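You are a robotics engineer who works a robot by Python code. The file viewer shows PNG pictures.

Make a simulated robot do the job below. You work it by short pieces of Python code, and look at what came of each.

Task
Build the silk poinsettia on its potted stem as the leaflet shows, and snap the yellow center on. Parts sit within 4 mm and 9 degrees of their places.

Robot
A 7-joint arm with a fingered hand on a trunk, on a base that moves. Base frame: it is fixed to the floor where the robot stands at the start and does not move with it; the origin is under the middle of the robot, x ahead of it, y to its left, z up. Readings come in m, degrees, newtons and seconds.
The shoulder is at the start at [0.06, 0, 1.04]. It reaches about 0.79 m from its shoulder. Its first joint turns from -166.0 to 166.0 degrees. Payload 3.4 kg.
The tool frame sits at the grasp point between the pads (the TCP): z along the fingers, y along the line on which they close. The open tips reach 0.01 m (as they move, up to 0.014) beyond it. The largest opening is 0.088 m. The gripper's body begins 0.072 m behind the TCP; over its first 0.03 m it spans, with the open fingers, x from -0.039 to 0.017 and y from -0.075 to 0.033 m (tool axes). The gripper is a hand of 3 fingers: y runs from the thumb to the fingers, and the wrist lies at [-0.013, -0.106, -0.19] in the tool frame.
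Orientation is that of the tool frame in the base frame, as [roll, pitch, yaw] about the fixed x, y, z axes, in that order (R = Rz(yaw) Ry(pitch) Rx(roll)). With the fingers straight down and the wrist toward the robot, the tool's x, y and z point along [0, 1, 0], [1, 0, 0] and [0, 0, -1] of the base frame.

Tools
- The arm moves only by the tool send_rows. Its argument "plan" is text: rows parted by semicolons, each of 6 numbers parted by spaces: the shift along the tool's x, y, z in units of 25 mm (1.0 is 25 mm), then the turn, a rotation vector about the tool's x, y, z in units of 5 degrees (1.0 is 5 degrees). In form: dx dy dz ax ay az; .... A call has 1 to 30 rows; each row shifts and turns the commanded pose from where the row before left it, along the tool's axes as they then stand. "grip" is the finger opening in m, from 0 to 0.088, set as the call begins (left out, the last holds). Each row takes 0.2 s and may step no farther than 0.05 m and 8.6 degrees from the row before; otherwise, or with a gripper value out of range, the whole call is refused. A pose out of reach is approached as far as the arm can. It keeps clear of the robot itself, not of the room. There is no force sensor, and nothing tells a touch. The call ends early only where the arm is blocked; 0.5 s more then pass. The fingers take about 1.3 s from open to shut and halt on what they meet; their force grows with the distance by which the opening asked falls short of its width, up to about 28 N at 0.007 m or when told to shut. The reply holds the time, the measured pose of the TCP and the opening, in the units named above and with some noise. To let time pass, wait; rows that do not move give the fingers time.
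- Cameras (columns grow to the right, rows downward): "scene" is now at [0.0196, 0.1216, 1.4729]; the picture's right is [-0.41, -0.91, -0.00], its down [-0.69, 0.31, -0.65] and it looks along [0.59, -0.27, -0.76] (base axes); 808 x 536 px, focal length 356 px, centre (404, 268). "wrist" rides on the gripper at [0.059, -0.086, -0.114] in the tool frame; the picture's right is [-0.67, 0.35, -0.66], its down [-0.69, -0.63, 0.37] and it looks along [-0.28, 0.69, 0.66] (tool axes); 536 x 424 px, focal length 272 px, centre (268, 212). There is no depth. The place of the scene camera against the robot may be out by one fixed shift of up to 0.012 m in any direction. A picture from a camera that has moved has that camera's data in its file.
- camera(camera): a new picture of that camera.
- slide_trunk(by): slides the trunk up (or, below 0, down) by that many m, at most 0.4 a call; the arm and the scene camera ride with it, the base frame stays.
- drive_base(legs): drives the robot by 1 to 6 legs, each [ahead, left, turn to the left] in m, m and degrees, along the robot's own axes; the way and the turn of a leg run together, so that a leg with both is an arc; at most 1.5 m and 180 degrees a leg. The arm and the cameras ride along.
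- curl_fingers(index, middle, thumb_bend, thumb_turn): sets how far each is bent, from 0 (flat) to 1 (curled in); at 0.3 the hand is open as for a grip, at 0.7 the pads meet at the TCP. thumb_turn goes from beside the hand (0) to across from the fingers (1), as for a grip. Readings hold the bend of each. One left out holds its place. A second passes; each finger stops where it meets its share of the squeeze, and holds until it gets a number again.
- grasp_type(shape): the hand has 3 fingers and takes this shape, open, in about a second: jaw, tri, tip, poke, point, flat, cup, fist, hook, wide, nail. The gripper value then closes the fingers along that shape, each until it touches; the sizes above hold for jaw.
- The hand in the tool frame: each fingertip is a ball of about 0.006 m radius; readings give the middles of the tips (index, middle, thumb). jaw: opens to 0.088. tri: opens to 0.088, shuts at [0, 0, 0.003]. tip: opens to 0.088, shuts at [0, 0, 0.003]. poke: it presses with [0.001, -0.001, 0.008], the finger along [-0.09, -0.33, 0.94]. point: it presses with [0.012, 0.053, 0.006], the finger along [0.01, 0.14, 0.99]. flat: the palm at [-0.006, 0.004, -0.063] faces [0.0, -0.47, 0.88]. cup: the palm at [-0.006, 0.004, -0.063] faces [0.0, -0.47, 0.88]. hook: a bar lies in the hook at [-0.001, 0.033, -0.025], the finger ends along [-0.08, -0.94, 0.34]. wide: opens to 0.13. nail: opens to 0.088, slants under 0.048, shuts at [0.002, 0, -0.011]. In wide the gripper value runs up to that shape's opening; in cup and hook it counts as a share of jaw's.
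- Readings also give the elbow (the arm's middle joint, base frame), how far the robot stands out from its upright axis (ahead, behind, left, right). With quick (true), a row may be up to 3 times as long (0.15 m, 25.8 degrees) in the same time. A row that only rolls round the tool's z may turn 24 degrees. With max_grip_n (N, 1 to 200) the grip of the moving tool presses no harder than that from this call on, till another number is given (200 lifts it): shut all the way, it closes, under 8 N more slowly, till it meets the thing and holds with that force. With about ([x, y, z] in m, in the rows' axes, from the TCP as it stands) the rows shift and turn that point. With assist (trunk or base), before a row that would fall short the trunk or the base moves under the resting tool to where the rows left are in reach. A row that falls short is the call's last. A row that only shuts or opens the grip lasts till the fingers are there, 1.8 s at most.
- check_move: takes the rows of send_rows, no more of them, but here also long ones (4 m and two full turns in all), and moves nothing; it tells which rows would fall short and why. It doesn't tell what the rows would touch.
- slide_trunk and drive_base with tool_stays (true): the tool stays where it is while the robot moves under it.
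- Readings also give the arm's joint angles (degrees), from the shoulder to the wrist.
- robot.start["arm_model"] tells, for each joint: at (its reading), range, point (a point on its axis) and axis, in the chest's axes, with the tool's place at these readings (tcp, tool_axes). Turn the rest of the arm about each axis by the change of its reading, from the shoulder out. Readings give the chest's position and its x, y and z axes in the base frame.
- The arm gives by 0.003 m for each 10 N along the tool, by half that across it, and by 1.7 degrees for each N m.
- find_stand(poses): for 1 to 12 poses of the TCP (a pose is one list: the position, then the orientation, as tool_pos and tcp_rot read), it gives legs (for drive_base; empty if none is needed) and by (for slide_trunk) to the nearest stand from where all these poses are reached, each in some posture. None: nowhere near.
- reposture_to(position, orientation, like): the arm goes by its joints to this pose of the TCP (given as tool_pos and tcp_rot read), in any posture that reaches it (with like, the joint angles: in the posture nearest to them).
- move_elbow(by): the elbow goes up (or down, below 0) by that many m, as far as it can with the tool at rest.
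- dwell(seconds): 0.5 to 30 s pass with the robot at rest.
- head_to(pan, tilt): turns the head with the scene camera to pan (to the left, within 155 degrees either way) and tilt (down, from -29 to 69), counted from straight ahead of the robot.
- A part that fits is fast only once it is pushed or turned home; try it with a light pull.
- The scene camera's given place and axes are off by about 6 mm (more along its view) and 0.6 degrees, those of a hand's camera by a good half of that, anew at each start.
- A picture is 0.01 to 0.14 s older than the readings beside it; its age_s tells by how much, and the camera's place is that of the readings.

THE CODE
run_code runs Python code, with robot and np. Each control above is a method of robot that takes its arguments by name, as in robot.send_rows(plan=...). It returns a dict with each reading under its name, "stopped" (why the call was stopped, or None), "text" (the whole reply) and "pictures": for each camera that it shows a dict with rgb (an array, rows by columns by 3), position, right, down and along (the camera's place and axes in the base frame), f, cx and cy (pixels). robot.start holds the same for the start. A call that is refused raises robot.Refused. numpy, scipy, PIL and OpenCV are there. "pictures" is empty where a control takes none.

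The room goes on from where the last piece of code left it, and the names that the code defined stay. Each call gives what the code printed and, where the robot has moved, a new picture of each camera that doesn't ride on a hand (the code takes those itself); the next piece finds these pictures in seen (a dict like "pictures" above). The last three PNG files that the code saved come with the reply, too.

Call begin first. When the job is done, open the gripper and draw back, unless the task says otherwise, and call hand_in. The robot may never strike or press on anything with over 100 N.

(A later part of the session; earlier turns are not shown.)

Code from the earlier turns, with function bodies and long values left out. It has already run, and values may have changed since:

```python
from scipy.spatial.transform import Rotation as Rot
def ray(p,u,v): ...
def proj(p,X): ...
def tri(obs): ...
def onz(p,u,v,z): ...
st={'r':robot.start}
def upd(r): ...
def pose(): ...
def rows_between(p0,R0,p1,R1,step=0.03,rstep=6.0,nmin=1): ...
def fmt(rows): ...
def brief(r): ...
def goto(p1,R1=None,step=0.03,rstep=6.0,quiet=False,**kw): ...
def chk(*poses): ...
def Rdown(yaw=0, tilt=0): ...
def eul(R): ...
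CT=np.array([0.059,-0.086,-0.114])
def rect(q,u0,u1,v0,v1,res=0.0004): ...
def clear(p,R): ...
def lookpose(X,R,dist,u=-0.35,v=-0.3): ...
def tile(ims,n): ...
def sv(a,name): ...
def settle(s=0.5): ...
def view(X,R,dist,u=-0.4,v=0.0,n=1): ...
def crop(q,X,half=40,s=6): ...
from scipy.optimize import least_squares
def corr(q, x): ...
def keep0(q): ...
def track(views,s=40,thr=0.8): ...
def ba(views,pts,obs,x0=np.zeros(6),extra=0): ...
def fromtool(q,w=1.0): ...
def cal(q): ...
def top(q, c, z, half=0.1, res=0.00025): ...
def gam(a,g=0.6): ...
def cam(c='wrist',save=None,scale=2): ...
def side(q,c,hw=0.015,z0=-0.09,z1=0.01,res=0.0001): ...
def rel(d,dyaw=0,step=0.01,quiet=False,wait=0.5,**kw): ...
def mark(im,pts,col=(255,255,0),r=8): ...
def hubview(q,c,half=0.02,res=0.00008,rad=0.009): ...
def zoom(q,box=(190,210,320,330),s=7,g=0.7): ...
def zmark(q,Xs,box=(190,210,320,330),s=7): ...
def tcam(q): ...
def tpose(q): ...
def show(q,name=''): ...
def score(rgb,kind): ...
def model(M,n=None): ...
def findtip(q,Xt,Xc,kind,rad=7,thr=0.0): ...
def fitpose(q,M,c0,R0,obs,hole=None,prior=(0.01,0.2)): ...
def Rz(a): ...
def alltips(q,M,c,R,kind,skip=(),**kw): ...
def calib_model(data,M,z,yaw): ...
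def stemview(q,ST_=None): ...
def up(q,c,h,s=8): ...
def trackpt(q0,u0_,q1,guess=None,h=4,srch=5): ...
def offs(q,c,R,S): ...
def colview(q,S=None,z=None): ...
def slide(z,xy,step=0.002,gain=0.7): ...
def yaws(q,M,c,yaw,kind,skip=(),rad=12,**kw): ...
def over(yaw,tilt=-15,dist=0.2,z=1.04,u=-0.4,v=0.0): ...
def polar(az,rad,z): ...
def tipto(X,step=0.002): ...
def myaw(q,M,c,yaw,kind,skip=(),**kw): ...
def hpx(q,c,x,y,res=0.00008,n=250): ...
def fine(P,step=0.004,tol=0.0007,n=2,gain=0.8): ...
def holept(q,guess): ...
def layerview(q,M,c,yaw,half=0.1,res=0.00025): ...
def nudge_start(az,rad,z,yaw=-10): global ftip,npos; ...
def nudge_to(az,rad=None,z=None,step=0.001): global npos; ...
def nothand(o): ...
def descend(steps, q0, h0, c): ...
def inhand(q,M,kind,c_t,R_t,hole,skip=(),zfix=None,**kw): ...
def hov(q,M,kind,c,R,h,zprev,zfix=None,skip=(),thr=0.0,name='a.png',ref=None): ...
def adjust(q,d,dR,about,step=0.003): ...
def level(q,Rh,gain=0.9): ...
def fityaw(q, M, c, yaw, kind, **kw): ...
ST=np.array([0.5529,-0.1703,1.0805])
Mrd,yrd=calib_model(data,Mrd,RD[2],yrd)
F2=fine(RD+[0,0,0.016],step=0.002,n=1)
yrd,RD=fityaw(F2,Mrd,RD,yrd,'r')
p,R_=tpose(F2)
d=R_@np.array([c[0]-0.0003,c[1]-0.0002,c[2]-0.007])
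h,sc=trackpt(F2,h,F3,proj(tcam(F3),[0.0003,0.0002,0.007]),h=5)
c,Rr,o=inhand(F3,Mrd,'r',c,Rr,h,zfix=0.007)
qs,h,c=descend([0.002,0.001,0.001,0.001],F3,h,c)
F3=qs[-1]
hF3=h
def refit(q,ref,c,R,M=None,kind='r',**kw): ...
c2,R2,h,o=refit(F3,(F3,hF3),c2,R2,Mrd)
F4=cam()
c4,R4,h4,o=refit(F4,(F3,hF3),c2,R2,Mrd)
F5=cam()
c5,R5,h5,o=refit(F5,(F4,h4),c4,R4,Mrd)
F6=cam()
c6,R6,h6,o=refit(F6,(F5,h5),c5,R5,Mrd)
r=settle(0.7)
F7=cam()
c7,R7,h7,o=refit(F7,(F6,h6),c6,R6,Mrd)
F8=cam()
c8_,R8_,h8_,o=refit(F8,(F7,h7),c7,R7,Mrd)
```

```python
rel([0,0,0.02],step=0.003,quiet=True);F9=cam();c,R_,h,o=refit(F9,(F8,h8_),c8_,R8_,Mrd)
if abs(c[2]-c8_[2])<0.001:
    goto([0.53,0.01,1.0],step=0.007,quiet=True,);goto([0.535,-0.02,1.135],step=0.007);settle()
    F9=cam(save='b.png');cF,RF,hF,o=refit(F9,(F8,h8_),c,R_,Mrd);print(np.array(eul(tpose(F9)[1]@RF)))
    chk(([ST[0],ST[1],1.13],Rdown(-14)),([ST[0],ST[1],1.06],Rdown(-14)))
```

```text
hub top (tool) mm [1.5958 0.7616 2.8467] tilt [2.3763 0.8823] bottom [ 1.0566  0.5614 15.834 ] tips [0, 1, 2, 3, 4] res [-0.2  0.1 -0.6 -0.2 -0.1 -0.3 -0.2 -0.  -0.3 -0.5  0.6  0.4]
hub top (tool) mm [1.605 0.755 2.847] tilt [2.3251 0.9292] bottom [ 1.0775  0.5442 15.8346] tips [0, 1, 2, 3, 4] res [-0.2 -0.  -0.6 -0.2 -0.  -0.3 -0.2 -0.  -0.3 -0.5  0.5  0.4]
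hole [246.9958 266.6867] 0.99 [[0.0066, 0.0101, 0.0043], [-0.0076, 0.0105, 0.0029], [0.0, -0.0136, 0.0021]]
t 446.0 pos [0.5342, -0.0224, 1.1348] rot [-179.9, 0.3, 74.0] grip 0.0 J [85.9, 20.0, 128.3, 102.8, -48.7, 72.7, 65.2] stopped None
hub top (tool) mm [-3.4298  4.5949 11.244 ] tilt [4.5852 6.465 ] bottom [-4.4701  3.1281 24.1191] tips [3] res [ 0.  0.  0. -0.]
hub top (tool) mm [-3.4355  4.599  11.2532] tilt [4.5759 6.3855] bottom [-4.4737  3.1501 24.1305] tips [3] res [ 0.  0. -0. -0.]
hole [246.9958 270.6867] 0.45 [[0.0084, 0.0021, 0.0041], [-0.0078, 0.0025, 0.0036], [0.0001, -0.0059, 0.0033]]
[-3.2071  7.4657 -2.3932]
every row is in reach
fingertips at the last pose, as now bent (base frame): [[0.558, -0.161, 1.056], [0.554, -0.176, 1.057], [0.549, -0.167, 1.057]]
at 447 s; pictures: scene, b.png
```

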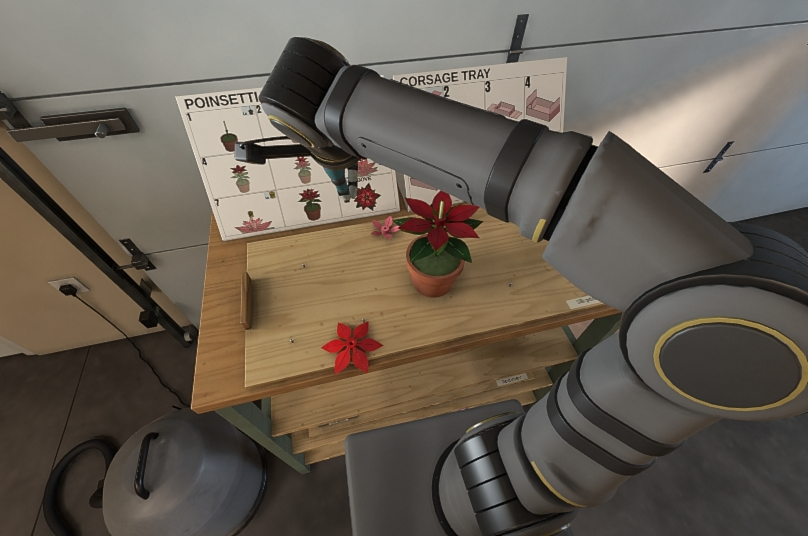

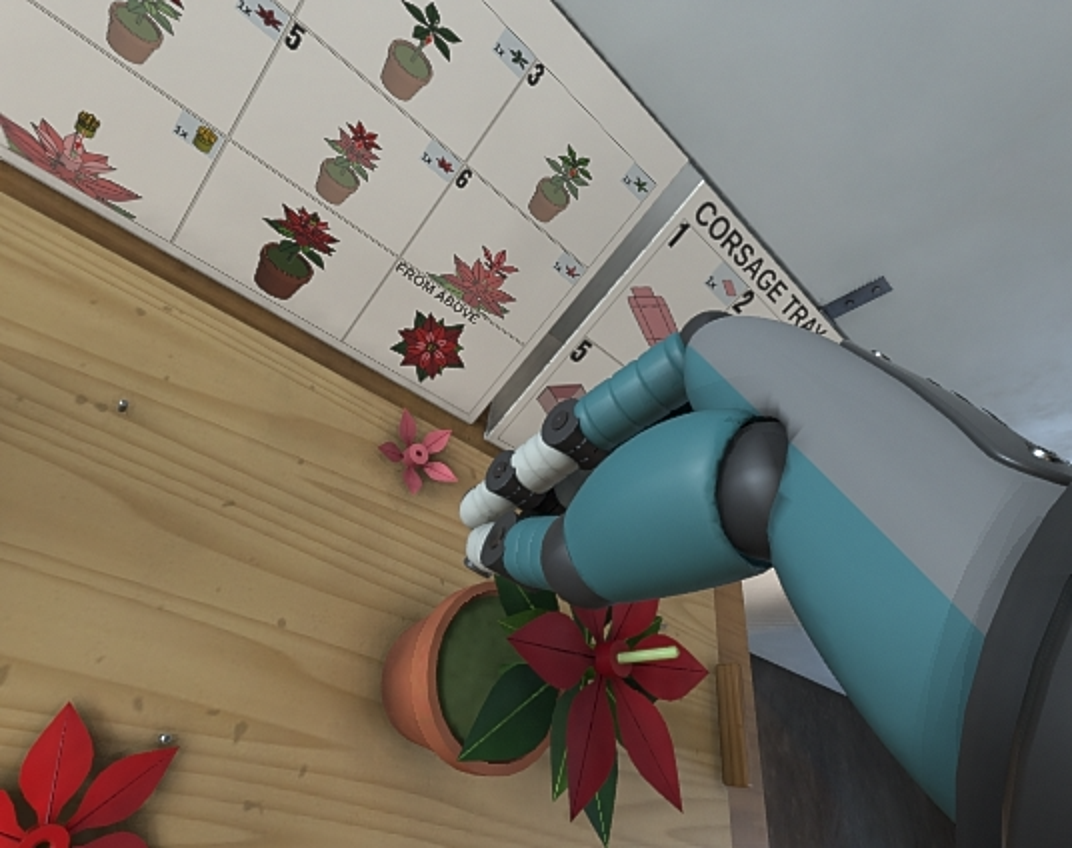

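```python
RD=onz(F9,23.5,420,0.8735);print(RD)
goto([0.47,0.10,1.14],Rdown(-20),step=0.015,rstep=3,grip=0.06,quiet=True)
r=upd(robot.drive_base(legs=[[-0.09,0,0]],tool_stays=True));print(r['text'])
```

```text
[0.4372 0.0107 0.8735]
time_s: 454.7
tool_pos: [0.4695, 0.1019, 1.1405]
tcp_rot: [179.7, -0.3, 70.1]
grip_width: 0.0608
shape: tri
bend: [0.43, 0.43, 0.42, 0.99]
fingertips: [[0.008, 0.0359, 0.0034], [-0.0081, 0.036, 0.0031], [-0.0005, -0.0368, 0.0031]]
joint angles: [89.9, -18.7, 119.6, 77.2, -13.9, 70.5, 56.3]
elbow: [0.1118, -0.0467, 1.2791]
trunk travel left (down, up): [-0.513, 0.077]
robot x, y, heading: [0.0206, -0.146, 0.2]
stands out: [0.506, 0.264, 0.359, 0.27]
chest position: [0.0177, -0.1444, 1.0395]
chest axes: [[1.0, -0.0018, 0.0005], [0.0018, 1.0, -0.001], [-0.0005, 0.001, 1.0]]
head pan, tilt: [-11.9, 51.9]
at 455 s; pictures: scene
```

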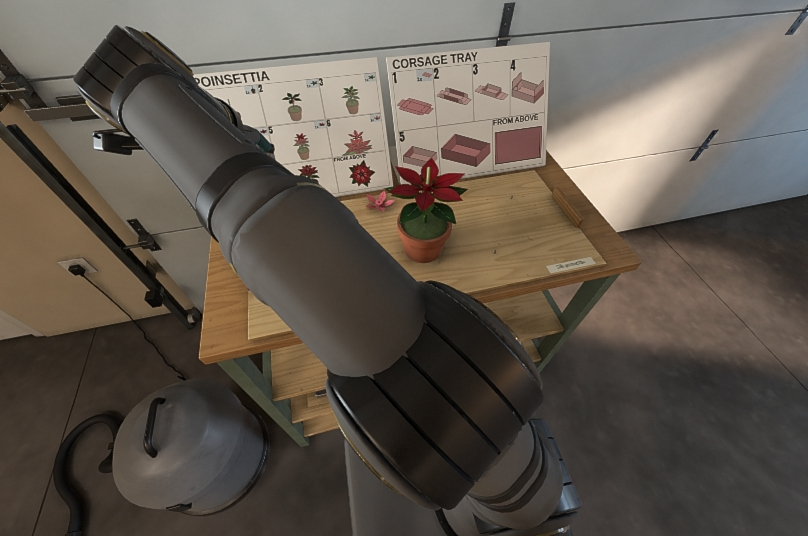

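```python
goto([0.42,0.14,1.15],Rdown(-20),step=0.015,quiet=True)
try:
    r=upd(robot.reposture_to(position=[0.42,0.14,1.15],orientation=[float(x) for x in eul(Rdown(-20))],like=[-45,20,0,80,-20,70,55]));brief(r);print(r['elbow'])
except robot.Refused as e: print(e)
E=[]
for R,d in [(Rdown(-40,0),0.25),(Rdown(-5,-10),0.25)]:
    P=lookpose(RD,R,d,-0.3,0.05);print(P)
    r=goto(P,R,step=0.012,rstep=2.5);settle();E.append(cam());print(r['elbow'])
sv(tile([q['rgb'] for q in E],2),'a.png');sv(tile([gam(top(q,RD,0.8774,0.07,0.0002),0.7) for q in E],2),'b.png')
```

```text
t 460.3 pos [0.4201, 0.1403, 1.1503] rot [-180.0, 0.2, 70.0] grip 0.0608 J [-61.0, 10.9, -10.1, 76.3, -33.3, 81.1, 72.8] stopped None
[0.123, -0.0776, 1.2901]
[0.381  0.0164 0.9696]
t 464.7 pos [0.38, 0.0145, 0.9691] rot [179.8, -0.3, 50.1] grip 0.0608 J [-57.4, -1.7, -11.3, 125.1, -43.6, 61.5, 109.3] stopped None
[0.0978, -0.1294, 1.3017]
[ 0.4052 -0.0184  0.9763]
t 469.0 pos [0.4061, -0.0169, 0.9767] rot [-169.7, 0.0, 85.0] grip 0.0608 J [-52.8, -9.0, -25.7, 127.0, -27.4, 41.0, 49.2] stopped None
[0.0844, -0.1603, 1.3001]
at 469 s; pictures: scene, a.png, b.png
```

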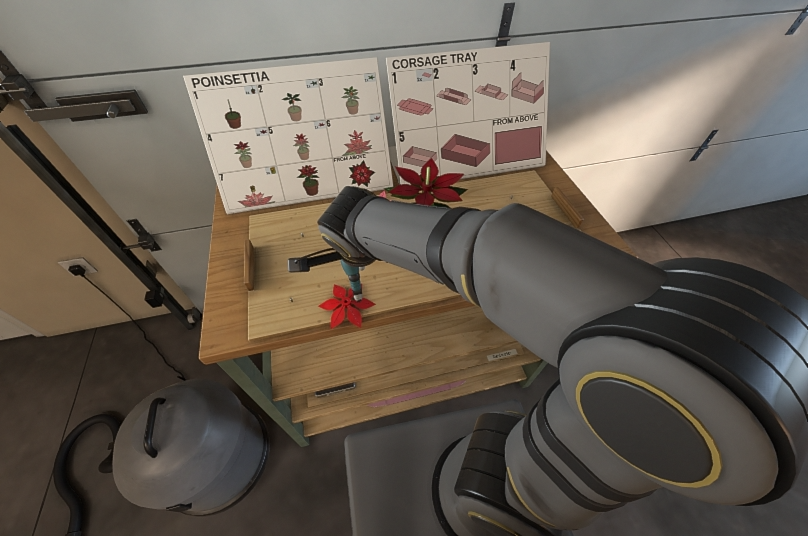

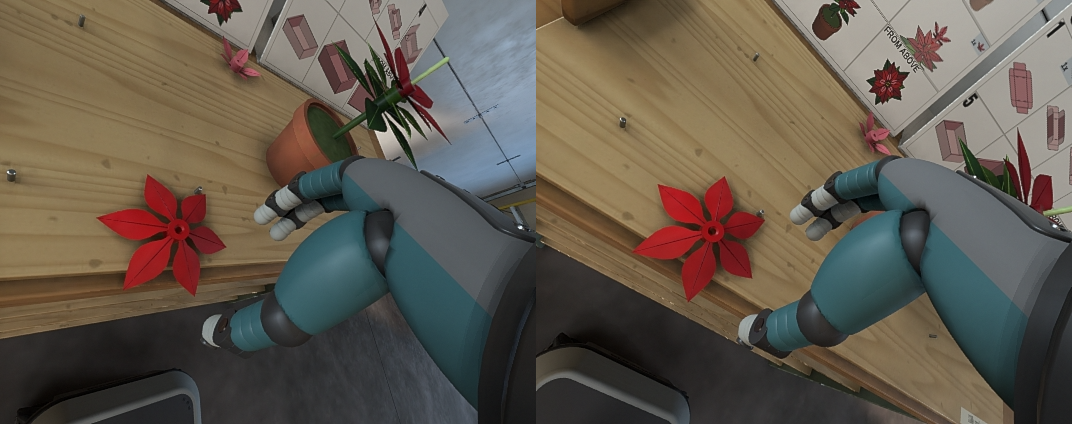

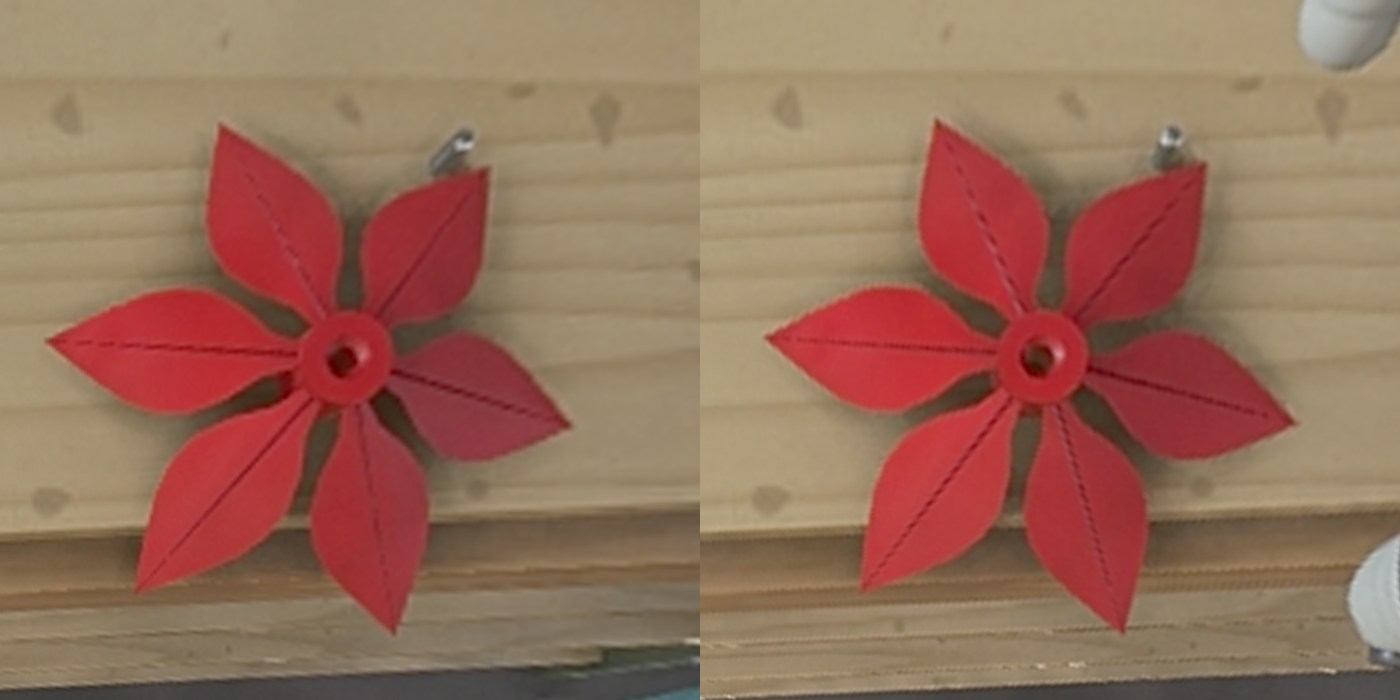

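```python
def tpx(q,c,z,x,y,half=0.07,res=0.0002): return proj(q,np.array([c[0]+half-y*res,c[1]+half-x*res,z]))
T0=[(220,123),(48,342),(135,593),(395,634),(572,426),(489,167)];T1_=[(237,119),(66,339),(162,591),(424,633),(598,423),(506,163)]
obsI=[[tpx(q,RD,0.8774,*t) for t in T] for q,T in zip(E,(T0,T1_))]
hI=[tpx(E[0],RD,0.8774,346,357),tpx(E[1],RD,0.8774,342,357)]
Flip=np.diag([1.,-1,-1])
def fitinv(qs,obs,hs,c0,R0):
    Pm=model(Mrd)[[0,5,4,3,2,1]]
    def f(x):
        R=Rot.from_rotvec(x[3:]).as_matrix()@R0;c=c0+x[:3];e=[]
        for q,o,h in zip(qs,obs,hs):
            e+=[proj(q,c+R@Pm[k])-u for k,u in enumerate(o) if u is not None]
            e.append(2*(proj(q,c+R@[0,0,-0.013])-h))
        return np.ravel(e)
    s=least_squares(f,np.zeros(6),x_scale=[.001]*3+[.01]*3);R=Rot.from_rotvec(s.x[3:]).as_matrix()@R0;c=c0+s.x[:3]
    print('top face',c,'bottom face',c+R@[0,0,-0.013],'axis',R[:,2],'rms',s.fun.std());T=c+Pm@R.T;print(T,np.degrees(np.arctan2(*(T-c)[:,[1,0]].T)))
    return c,R
cI,RI=fitinv(E,obsI,hI,np.array([0.436,0.011,0.863]),Rz(25)@Flip)
for q,o,h in zip(E,obsI,hI): fitinv([q],[o],[h],cI,RI)
print('pin',tri([(E[0],200.5,189.5),(E[1],226,212)]),tri([(E[0],12,174),(E[1],87,121.5)]))
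sv(tile([gam(top(q,[0.42,0.02],0.859,0.08,0.0002),0.7) for q in E],2),'b.png')
```

```text
top face [0.436  0.0122 0.8662] bottom face [0.435  0.0124 0.8792] axis [ 0.0715 -0.0132 -0.9974] rms 0.29023731774674794
[[ 0.4898  0.0327  0.8658]
 [ 0.4454  0.0689  0.8622]
 [ 0.3918  0.0485  0.8586]
 [ 0.3826 -0.0083  0.8587]
 [ 0.4271 -0.0446  0.8624]
 [ 0.4807 -0.0241  0.8659]] [  20.7695   80.5618  140.6485 -158.9329  -98.8686  -39.0772]
top face [0.4362 0.0117 0.8653] bottom face [0.4353 0.0119 0.8782] axis [ 0.0737 -0.0156 -0.9972] rms 0.26765320622150185
[[ 0.4901  0.0321  0.865 ]
 [ 0.4457  0.0684  0.8611]
 [ 0.3921  0.048   0.8575]
 [ 0.3829 -0.0088  0.8577]
 [ 0.4273 -0.0451  0.8615]
 [ 0.4809 -0.0246  0.8652]] [  20.7219   80.5047  140.6046 -158.9576  -98.9059  -39.124 ]
top face [0.4361 0.0124 0.8661] bottom face [0.4351 0.0126 0.879 ] axis [ 0.0717 -0.016  -0.9973] rms 0.09855837069303555
[[ 0.49    0.0328  0.8657]
 [ 0.4455  0.0691  0.8619]
 [ 0.3919  0.0486  0.8584]
 [ 0.3828 -0.0082  0.8586]
 [ 0.4272 -0.0445  0.8624]
 [ 0.4808 -0.0239  0.8659]] [  20.7836   80.5743  140.6793 -158.8978  -98.8513  -39.0625]
pin (array([ 0.4811, -0.0147,  0.8732]), [array([ 0. , -0.7]), array([-0.4,  0.5])]) (array([0.4655, 0.1178, 0.8722]), [array([-0. , -0.2]), array([-0.1,  0.1])])
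at 469 s; pictures: b.png
```

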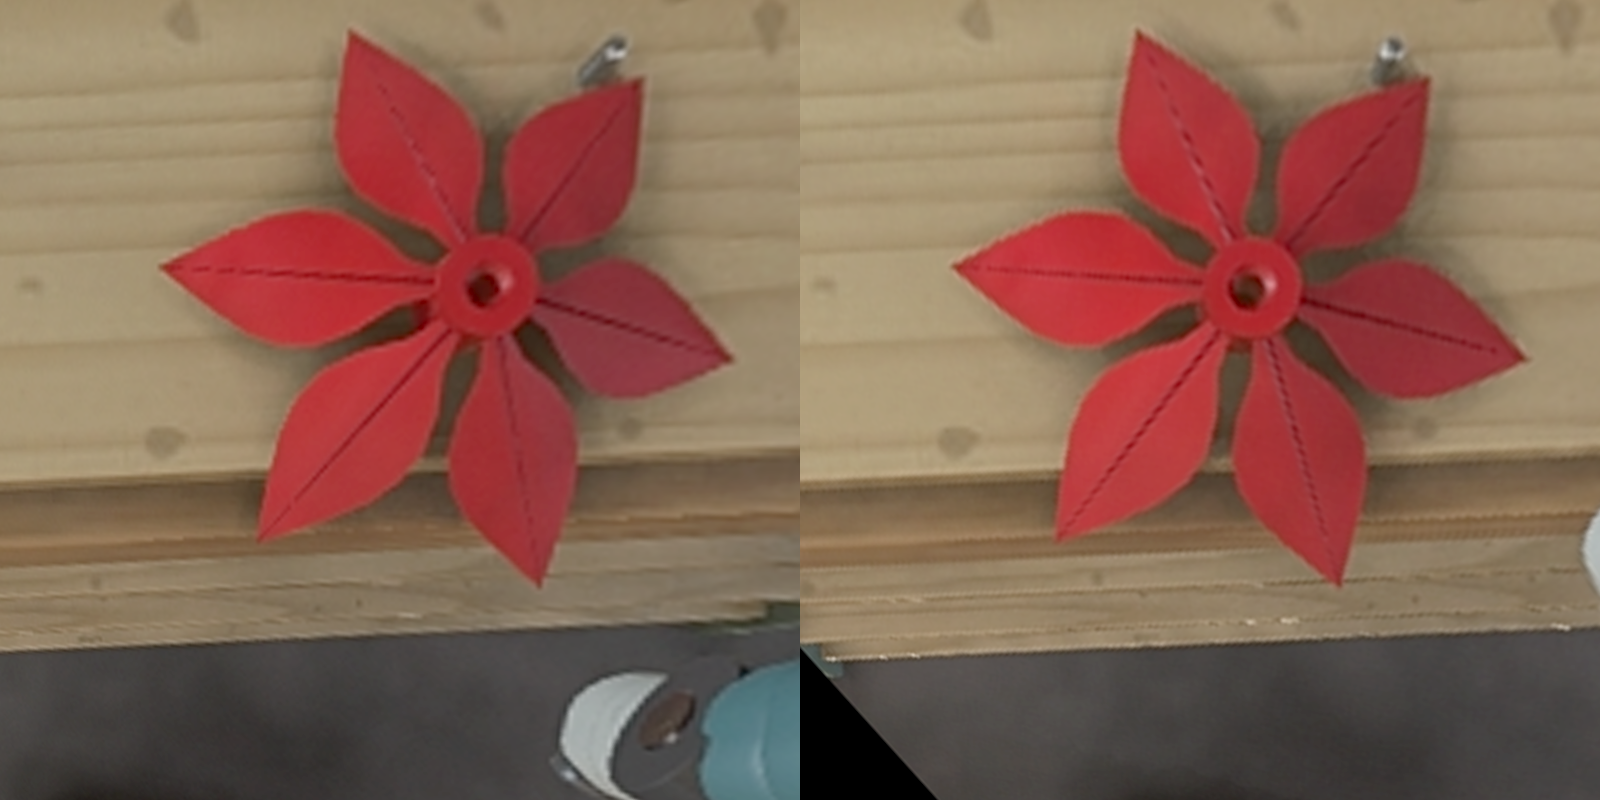

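```python
def Rl(yaw,tilt,lean): return Rdown(yaw,tilt)@Rot.from_euler('y',lean,degrees=True).as_matrix()
r=upd(robot.grasp_type(shape='tip'))
for g in (0.06,0.068,0.08):
    r=upd(robot.send_rows(plan='0 0 0 0 0 0',grip=g));print(g,r['grip_width'],r['fingertips'])
Rp=Rl(-9.2,4.2,-28);cI=np.array([0.436,0.012,0.8657])
mid=cI+[0,0,-0.002]+Rz(-9.2)@np.array([0,-0.0019,0]);Pp=mid-Rp@np.array([0,0,0.003]);print(Pp)
Rr_=Rl(-55,0,80);Pr=np.array([0.60,0.125,0.925])
for P_,R_ in ((Pp,Rp),(Pr,Rr_)): print('wrist',P_+R_@np.array([-0.013,-0.106,-0.19]),'cam',P_+R_@CT)
chk((Pp-Rp[:,2]*0.06,Rp),(Pp,Rp),(Pp+[0.0,0,0.05],Rp),([0.53,0.09,0.95],Rl(-25,0,0)),([0.58,0.12,0.95],Rl(-45,0,45)),(Pr+[0,0,0.02],Rr_),(Pr,Rr_),(Pr-Rr_[:,2]*0.08,Rr_))
```

```text
0.06 0.0605 [[-0.0003, 0.036, 0.0028], [-0.0076, -0.0032, -0.0388], [0.0, -0.0366, 0.0018]]
0.068 0.0674 [[-0.0004, 0.04, 0.0026], [-0.0076, -0.0032, -0.0388], [-0.0002, -0.04, 0.0019]]
0.08 0.0799 [[0.0, 0.0472, 0.0031], [-0.0076, -0.0032, -0.0388], [-0.0003, -0.0479, 0.0013]]
[0.4357 0.0115 0.8663]
wrist [0.3312 0.1072 1.032 ] cam [0.3627 0.1304 0.9328]
wrist [0.3841 0.1032 0.9452] cam [0.4671 0.1369 1.0029]
every row is in reach
fingertips at the last pose, as now bent (base frame): [[0.565, 0.045, 0.938], [0.502, 0.06, 0.937], [0.511, 0.12, 0.938]]
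at 473 s; pictures: scene
```

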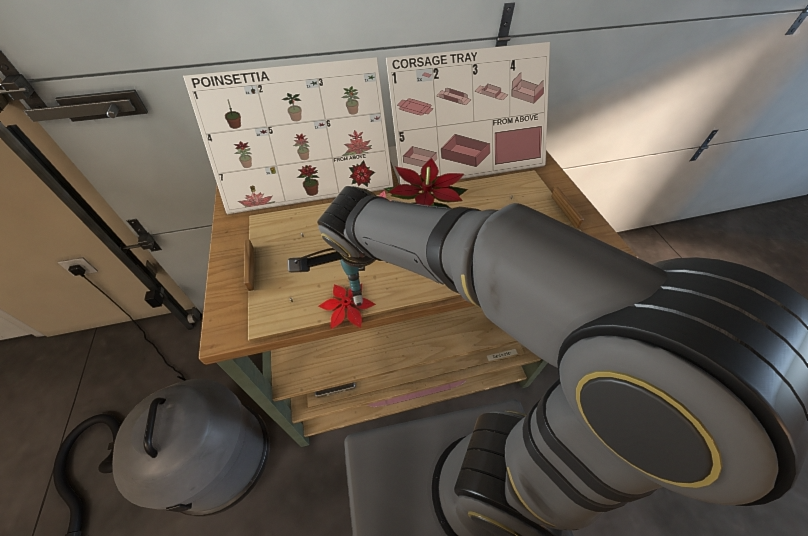

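```python
Rp=Rl(-9.2,5.4,-28);Pp=mid-Rp@np.array([0,0,0.0024])
goto(Pp-Rp[:,2]*0.09,Rp,step=0.008,rstep=2,quiet=True)
goto(Pp-Rp[:,2]*0.03,Rp,step=0.004,quiet=True);settle()
I1=fine(Pp-Rp[:,2]*0.02,step=0.002,n=1);brief(st['r']);print(st['r']['fingertips'])
def fitfull(q,M,c,R,kind='r',rad=8,mask=None,**kw):
    o=alltips(q,M,c,R,kind,rad=rad,**kw);Pm=model(M)
    if mask is not None:o={k:u for k,u in o.items() if k in mask}
    def f(x):
        R2=Rot.from_rotvec(x[3:]).as_matrix()@R
        return np.r_[np.ravel([proj(q,c+x[:3]+R2@Pm[k])-u for k,u in o.items()]),x[:3]*100,x[3:]*4]
    s=least_squares(f,np.zeros(6),loss='soft_l1',x_scale=[.001]*3+[.01]*3);R2=Rot.from_rotvec(s.x[3:]).as_matrix()@R;c2=c+s.x[:3]
    p,Rt=tpose(q);print('c',c2,'axis',R2[:,2],'| tool c mm',Rt.T@(c2-p)*1000,'axis',Rt.T@R2[:,2],'tips',list(o),'res',s.fun[:-6].round(1))
    return c2,R2,o
def partview(q,M,c,R,o={},box=(60,100,420,424),s=3):
    P=[c+R@t for t in model(M)]+[c,c+R@[0,0,-0.013]]
    im=mark(zoom(q,box,s),[(proj(q,X)-box[:2])*s for X in P],col=(0,255,255),r=6)
    return mark(im,[(np.array(u)-box[:2])*s for u in o.values()],r=3)
c1,R1,o=fitfull(I1,Mrd,cI,RI)
sv(partview(I1,Mrd,c1,R1,o),'a.png')
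```

```text
fused [0.4363 0.0223 0.8832] [173.8188  27.8678  77.9365] read [0.4362 0.0229 0.8825] cam-read mm [ 0.2323 -1.263   1.3363]
t 482.6 pos [0.4362, 0.0229, 0.8825] rot [173.8, 27.9, 77.9] grip 0.0798 J [-65.5, 25.8, -21.1, 116.0, -56.6, 51.2, 89.1] stopped None
[[0.0, 0.0472, 0.0031], [-0.0076, -0.0032, -0.0388], [-0.0003, -0.0479, 0.0013]]
c [0.4363 0.0136 0.8648] axis [ 0.075  -0.0004 -0.9972] | tool c mm [ 1.0553 -0.3971 20.3194] axis [ 0.4796 -0.0211  0.8772] tips [0, 1, 3, 4, 5] res [-0.3 -1.6  0.6  1.5 -0.8 -0.1  1.2  0.1 -0.5  0.1]
at 483 s; pictures: scene, a.png
```

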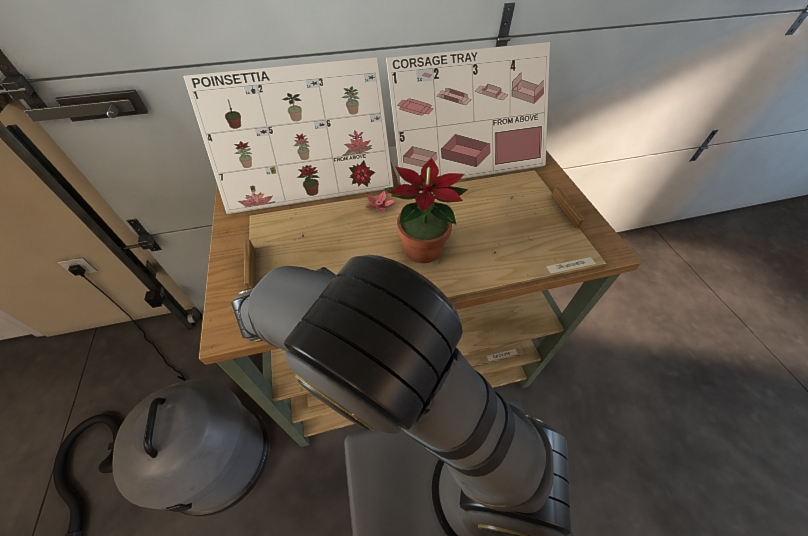

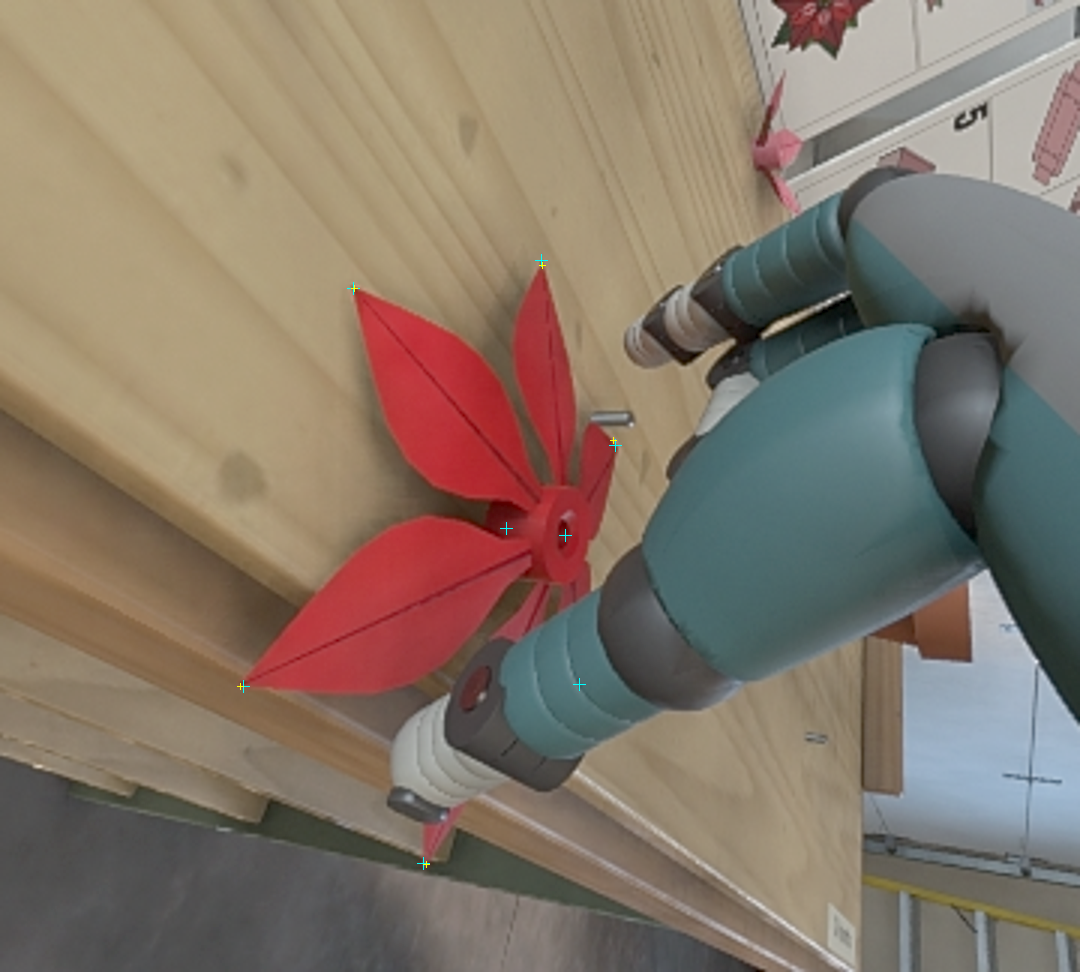

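```python
p,Rt=tpose(I1)
rel(Rt@np.array([0.0003,-0.0004,0.015]),step=0.002,quiet=True);I2=cam();c2,R2,o=fitfull(I2,Mrd,c1,R1)
rel(Rt@np.array([0,0,0.0048]),step=0.001,quiet=True);I3=cam();show(I3);c3,R3,o3=fitfull(I3,Mrd,c2,R2)
r=upd(robot.send_rows(plan='0 0 0 0 0 0',grip=0.0,max_grip_n=2));r=settle(1.5);brief(r);print(r['fingertips'])
I4=cam();c4,R4,o4=fitfull(I4,Mrd,c3,R3,rad=12)
sv(tile([partview(I3,Mrd,c3,R3,o3,box=(110,150,370,424)),partview(I4,Mrd,c4,R4,o4,box=(110,150,370,424))],2),'a.png')
```

```text
c [0.4367 0.0142 0.865 ] axis [ 0.0777  0.0036 -0.997 ] | tool c mm [1.3003 1.6761 5.279 ] axis [ 0.4841 -0.0193  0.8748] tips [0, 1, 3, 4, 5] res [-0.5 -2.6  1.   3.  -1.  -0.1  1.3  0.1 -0.4  0.1]
 fused [0.4358 0.0129 0.8654] [173.7994  27.8588  77.9585] read [0.435  0.0124 0.8655] cam-read mm [ 1.6026  0.9274 -0.2377]
c [0.4366 0.0137 0.8647] axis [ 0.0742  0.0051 -0.9972] | tool c mm [1.2147 0.5561 0.1906] axis [ 0.4841 -0.0231  0.8747] tips [0, 1, 3, 4, 5] res [-0.8 -2.6  1.7  5.7 -1.3 -0.1  1.4  0.1 -0.4  0. ]
t 489.9 pos [0.4349, 0.0123, 0.8658] rot [173.7, 27.9, 77.7] grip 0.0563 J [-65.3, 27.7, -21.7, 117.9, -58.6, 48.4, 92.6] stopped None
[[0.0004, 0.0351, 0.0034], [-0.0079, -0.0027, -0.0421], [0.0004, -0.0357, 0.0019]]
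c [0.4371 0.0146 0.8655] axis [ 0.0692 -0.0113 -0.9975] | tool c mm [ 1.9047  1.0445 -0.7276] axis [ 0.4692 -0.0269  0.8827] tips [0, 1, 3, 4, 5] res [-0.8 -2.4  1.5  4.6 -1.2 -0.1  1.4  0.1 -0.4  0. ]
at 490 s; pictures: scene, a.png
```

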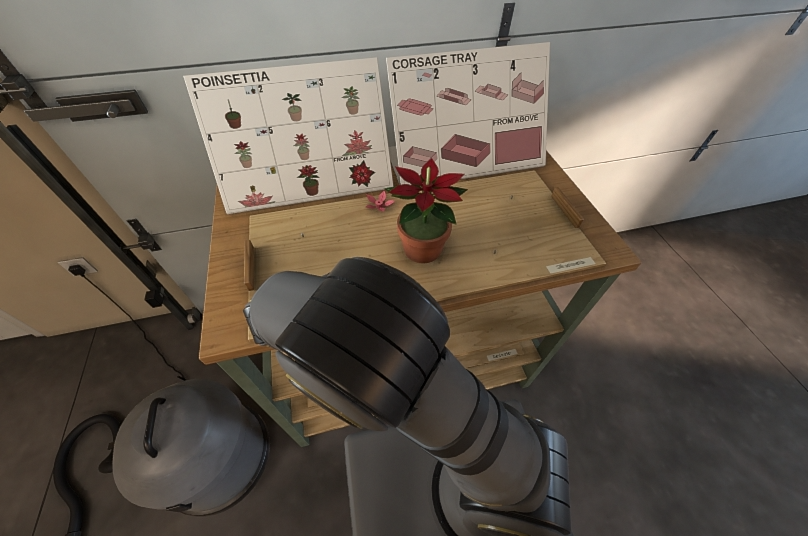

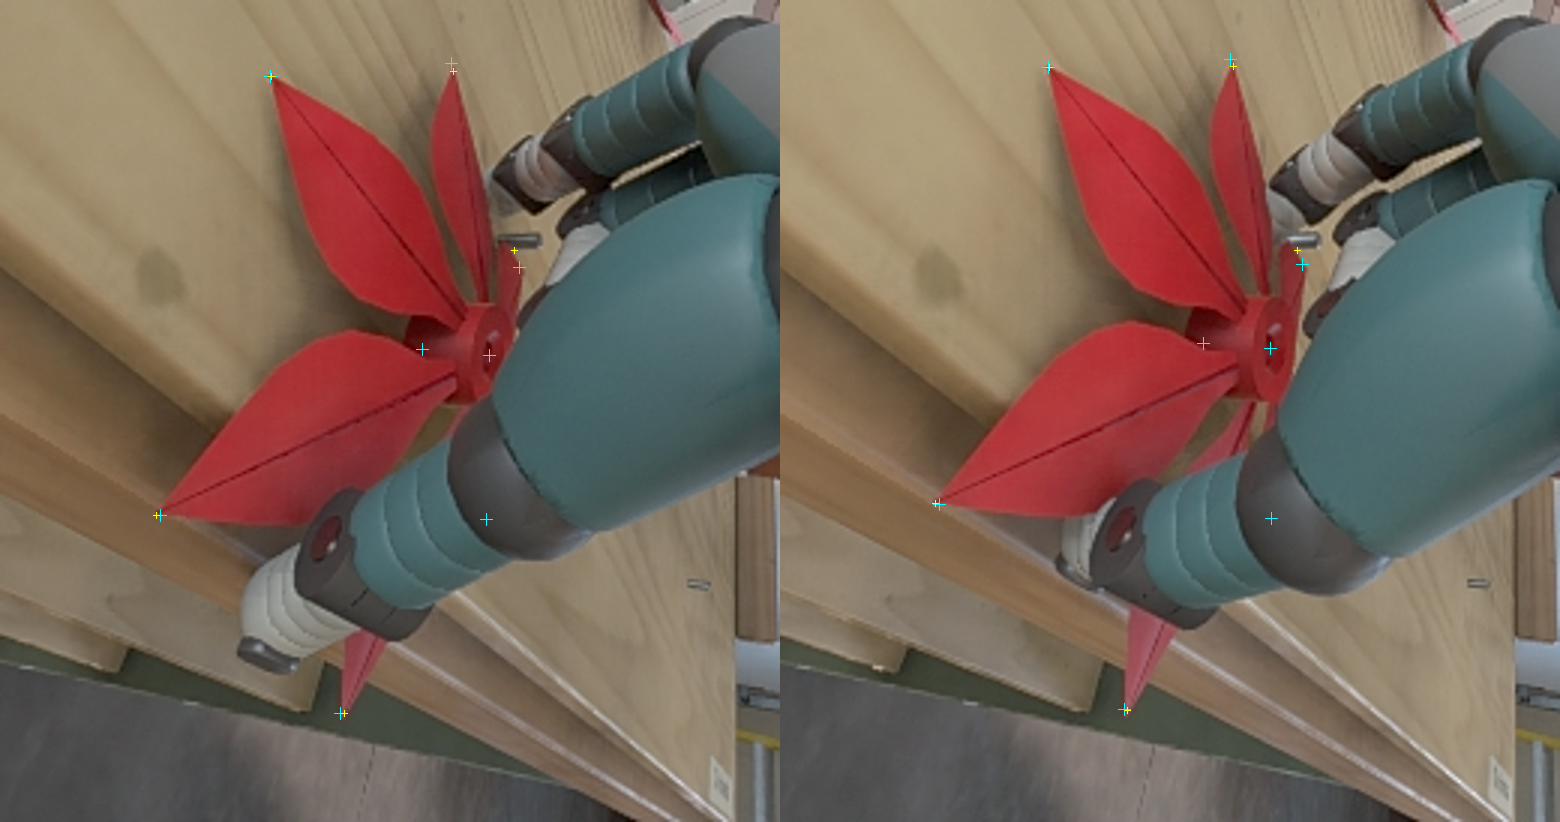

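```python
def carry(qa,ca,Ra,qb):
    pa,Ta=tpose(qa);pb,Tb=tpose(qb);D=Tb@Ta.T;return pb+D@(ca-pa),D@Ra
rel([0,0,0.008],step=0.001,quiet=True);I5=cam();c5,R5,o5=fitfull(I5,Mrd,*carry(I4,c4,R4,I5),rad=12,mask=(0,3,4,5));print(st['r']['fingertips'])
ims=[partview(I5,Mrd,c5,R5,o5,box=(110,150,370,424))]
if c5[2]>0.870:
    rel([0,0,0.016],step=0.002,quiet=True,wait=0);rel([0.10,0.07,0],step=0.006,quiet=True)
    I6=cam();c6,R6,o6=fitfull(I6,Mrd,*carry(I5,c5,R5,I6),rad=12,mask=(0,3,4,5));print(st['r']['fingertips'])
    ims.append(partview(I6,Mrd,c6,R6,o6,box=(110,150,370,424)))
sv(tile(ims,2),'a.png')
```

```text
c [0.4363 0.0147 0.8748] axis [ 0.0401 -0.1656 -0.9854] | tool c mm [ 1.6355  0.4378 -1.791 ] axis [ 0.3252 -0.0278  0.9452] tips [0, 3, 4, 5] res [ 0.5 -0.5 -0.6  0.5  1.5 -0.4 -1.3  0.3]
[[0.0, 0.033, 0.0027], [-0.0087, -0.0031, -0.0429], [0.0009, -0.0349, 0.0019]]
c [0.5348 0.0868 0.8911] axis [ 0.0243 -0.2787 -0.9601] | tool c mm [ 1.5783  0.9166 -2.3574] axis [ 0.2133 -0.0228  0.9767] tips [0, 3, 4, 5] res [ 0.1 -0.4 -0.3  0.4  0.5 -0.3 -0.4  0.3]
[[0.0004, 0.0321, 0.0029], [-0.0087, -0.0031, -0.0429], [0.0011, -0.0336, 0.0022]]
at 500 s; pictures: scene, a.png
```

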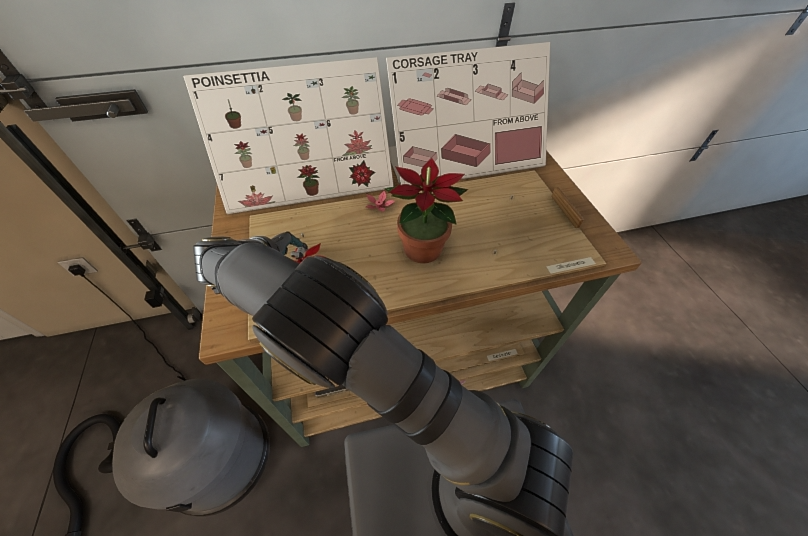

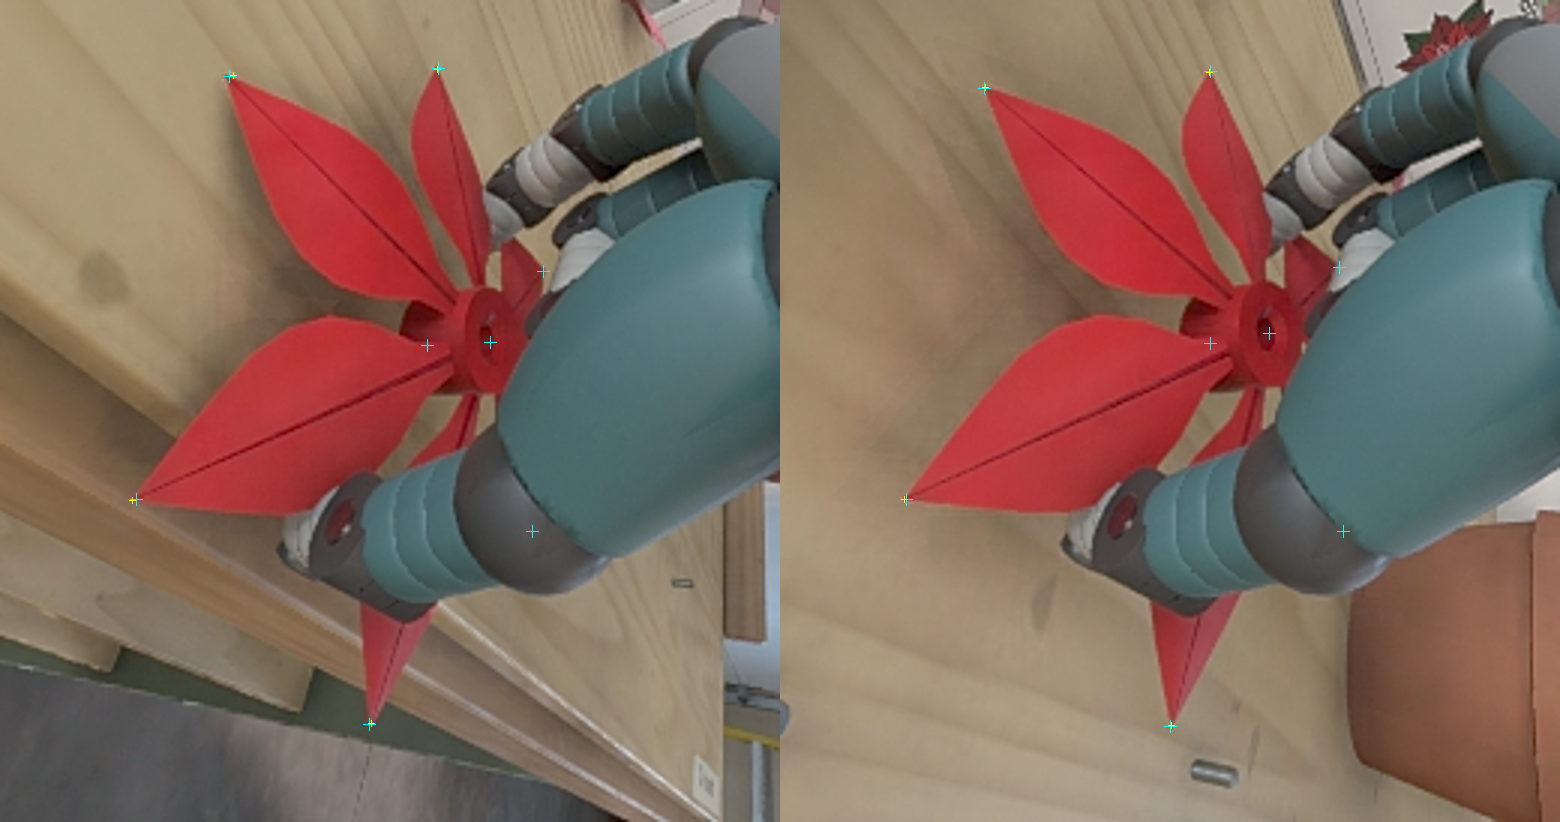

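```python
Pr=np.array([0.585,0.085,0.94]);Rr_=Rl(-52,0,84)
chk(([0.56,0.085,0.94],Rl(-20,0,0)),([0.58,0.085,0.94],Rl(-40,0,45)),(Pr,Rr_),(Pr-[0,0,0.03],Rr_))
goto([0.55,0.085,0.935],step=0.008,quiet=True)
goto([0.56,0.085,0.94],Rl(-20,0,0),step=0.008,rstep=2.5,quiet=True)
r=goto([0.58,0.085,0.94],Rl(-40,0,45),step=0.008,rstep=2.5);print(r['elbow'])
r=goto(Pr,Rl(-50,0,75),step=0.008,rstep=2);settle();print(r['elbow'])
I7=cam();c7,R7,o7=fitfull(I7,Mrd,*carry(I6,c6,R6,I7),rad=14,mask=(0,3,4,5));c7,R7,o7=fitfull(I7,Mrd,c7,R7,rad=8,mask=(0,3,4,5));print(st['r']['fingertips'])
sv(partview(I7,Mrd,c7,R7,o7,box=(0,0,536,424),s=2),'a.png')
```

```text
every row is in reach
fingertips at the last pose, as now bent (base frame): [[0.607, 0.061, 0.91], [0.549, 0.06, 0.907], [0.566, 0.113, 0.912]]
t 509.2 pos [0.58, 0.0868, 0.9404] rot [-179.6, -45.1, 50.2] grip 0.0553 J [-79.9, 40.5, -60.0, 111.7, -36.3, -5.1, 135.9] stopped None
[0.1392, 0.0259, 1.2265]
t 513.0 pos [0.5851, 0.0835, 0.9388] rot [179.1, -75.1, 40.7] grip 0.0552 J [-95.5, 79.5, -73.4, 117.6, 14.5, -22.8, 148.3] stopped None
[0.0866, 0.1141, 1.0807]
c [0.5851 0.0823 0.9387] axis [ 0.7278  0.6556 -0.2014] | tool c mm [ 0.1361  1.4429 -0.9757] axis [ 0.0572 -0.0361  0.9977] tips [0, 3, 5] res [-0. -0. -0.  0.  0.  0.]
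c [0.5848 0.0823 0.9391] axis [ 0.7303  0.6436 -0.2291] | tool c mm [ 0.449   1.2399 -1.3194] axis [ 0.0289 -0.0255  0.9993] tips [0, 3, 4, 5] res [ 0.2 -0.2 -0.3  0.3  0.7 -0.3 -0.7  0.2]
[[0.0001, 0.0322, 0.0043], [-0.0087, -0.0031, -0.0429], [-0.0004, -0.0328, 0.0024]]
at 514 s; pictures: scene, a.png
```

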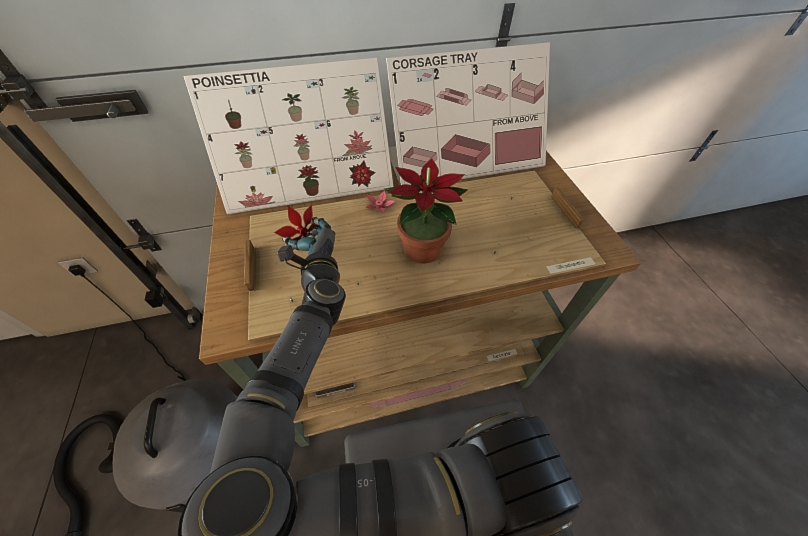

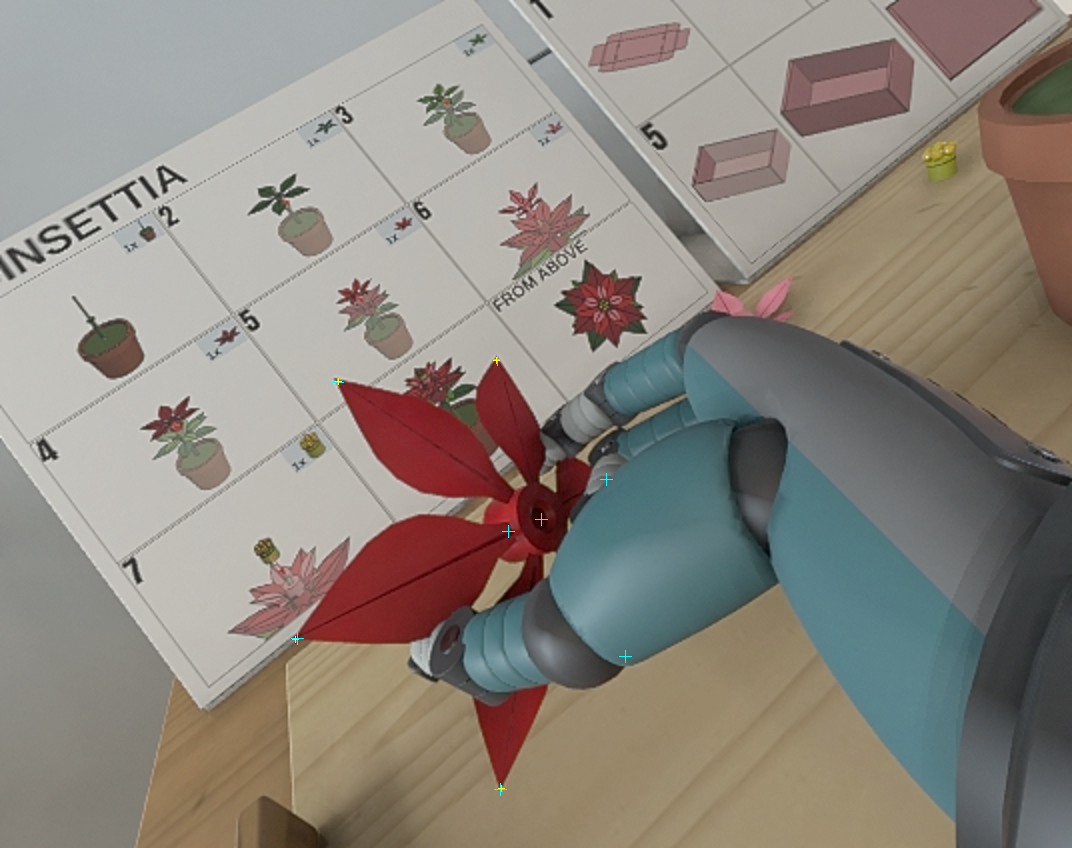

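```python
Rr_=Rl(-50,0,86)
r=goto([0.585,0.085,0.935],Rr_,step=0.004,rstep=1.5);settle();print(r['elbow'])
def state(qa,ca,Ra,**kw):
    q=cam();c,R,o=fitfull(q,Mrd,*carry(qa,ca,Ra,q),rad=14,**kw);c,R,o=fitfull(q,Mrd,c,R,rad=7,**kw)
    T=c+model(Mrd)@R.T;print('   tilt from upright %.1f'%np.degrees(np.arccos(R[2,2])),'lowest tip',T[T[:,2].argmin()],st['r']['fingertips'][0],st['r']['fingertips'][2]);return q,c,R,o
I8,c8i,R8i,o=state(I7,c7,R7,mask=(0,3,4,5))
low=(c8i+model(Mrd)@R8i.T)[:,2].min()
rel([0,0,0.8605-low],step=0.002,quiet=True)
I9,c9,R9,o=state(I8,c8i,R8i,mask=(0,3,4,5))
back=-Rr_[:,2]*np.array([1,1,0]);back/=np.linalg.norm(back)
rel([0,0,-0.001],step=0.001,quiet=True,wait=0)
rel(back*0.008+[0,0,-0.0005],step=0.001,quiet=True)
I10,c10,R10,o=state(I9,c9,R9,mask=(0,3,4,5))
sv(partview(I10,Mrd,c10,R10,o,box=(0,0,536,424),s=2),'a.png')
```

```text
t 515.6 pos [0.5847, 0.0851, 0.9357] rot [-177.4, -85.9, 37.4] grip 0.0548 J [-96.7, 91.2, -71.6, 115.6, 35.4, -26.2, 147.5] stopped None
[0.0813, 0.117, 1.0292]
c [0.5838 0.0839 0.935 ] axis [ 0.7464  0.6626 -0.0621] | tool c mm [-0.0015  1.5551 -1.4285] axis [ 0.0093 -0.0282  0.9996] tips [0, 3, 4, 5] res [ 0.2 -0.1 -0.2  0.2  0.4 -0.2 -0.4  0.1]
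c [0.5839 0.0839 0.935 ] axis [ 0.7456  0.6635 -0.0624] | tool c mm [-0.0405  1.5936 -1.3706] axis [ 0.009  -0.0294  0.9995] tips [0, 3, 4, 5] res [ 0.1 -0.1 -0.2  0.2  0.3 -0.2 -0.3  0.1]
   tilt from upright 93.6 lowest tip [0.5843 0.0839 0.8774] [0.0001, 0.0322, 0.0043] [-0.0006, -0.0324, 0.0031]
c [0.5826 0.0837 0.9182] axis [ 0.7515  0.6565 -0.065 ] | tool c mm [ 0.4059  1.201  -1.8485] axis [ 0.0071 -0.0196  0.9998] tips [0, 3, 4, 5] res [ 0.2 -0.5 -0.5  0.7  1.7 -0.6 -1.3  0.4]
c [0.5826 0.0838 0.9181] axis [ 0.7517  0.6563 -0.0649] | tool c mm [ 0.3899  1.2125 -1.8174] axis [ 0.0072 -0.0193  0.9998] tips [0, 3, 4, 5] res [ 0.2 -0.5 -0.5  0.7  1.6 -0.6 -1.3  0.4]
   tilt from upright 93.7 lowest tip [0.5829 0.0837 0.8605] [0.0001, 0.0322, 0.0043] [-0.0006, -0.0324, 0.0031]
c [0.5769 0.0793 0.9173] axis [0.7575 0.6482 0.0779] | tool c mm [ 0.8308  0.856  -1.9487] axis [ 0.149  -0.0095  0.9888] tips [0, 3, 4, 5] res [ 0.2 -1.7 -0.7  1.4  8.4 -1.  -1.2  0.9]
c [0.5781 0.0789 0.9171] axis [0.7442 0.6653 0.0588] | tool c mm [ 0.6872  1.9308 -1.2653] axis [ 0.1301 -0.0312  0.991 ] tips [0, 3, 5] res [-0. -0. -0.  0.  0.  0.]
   tilt from upright 86.6 lowest tip [0.5833 0.084  0.8599] [0.0001, 0.0322, 0.0043] [-0.0006, -0.0324, 0.0031]
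at 522 s; pictures: scene, a.png
```

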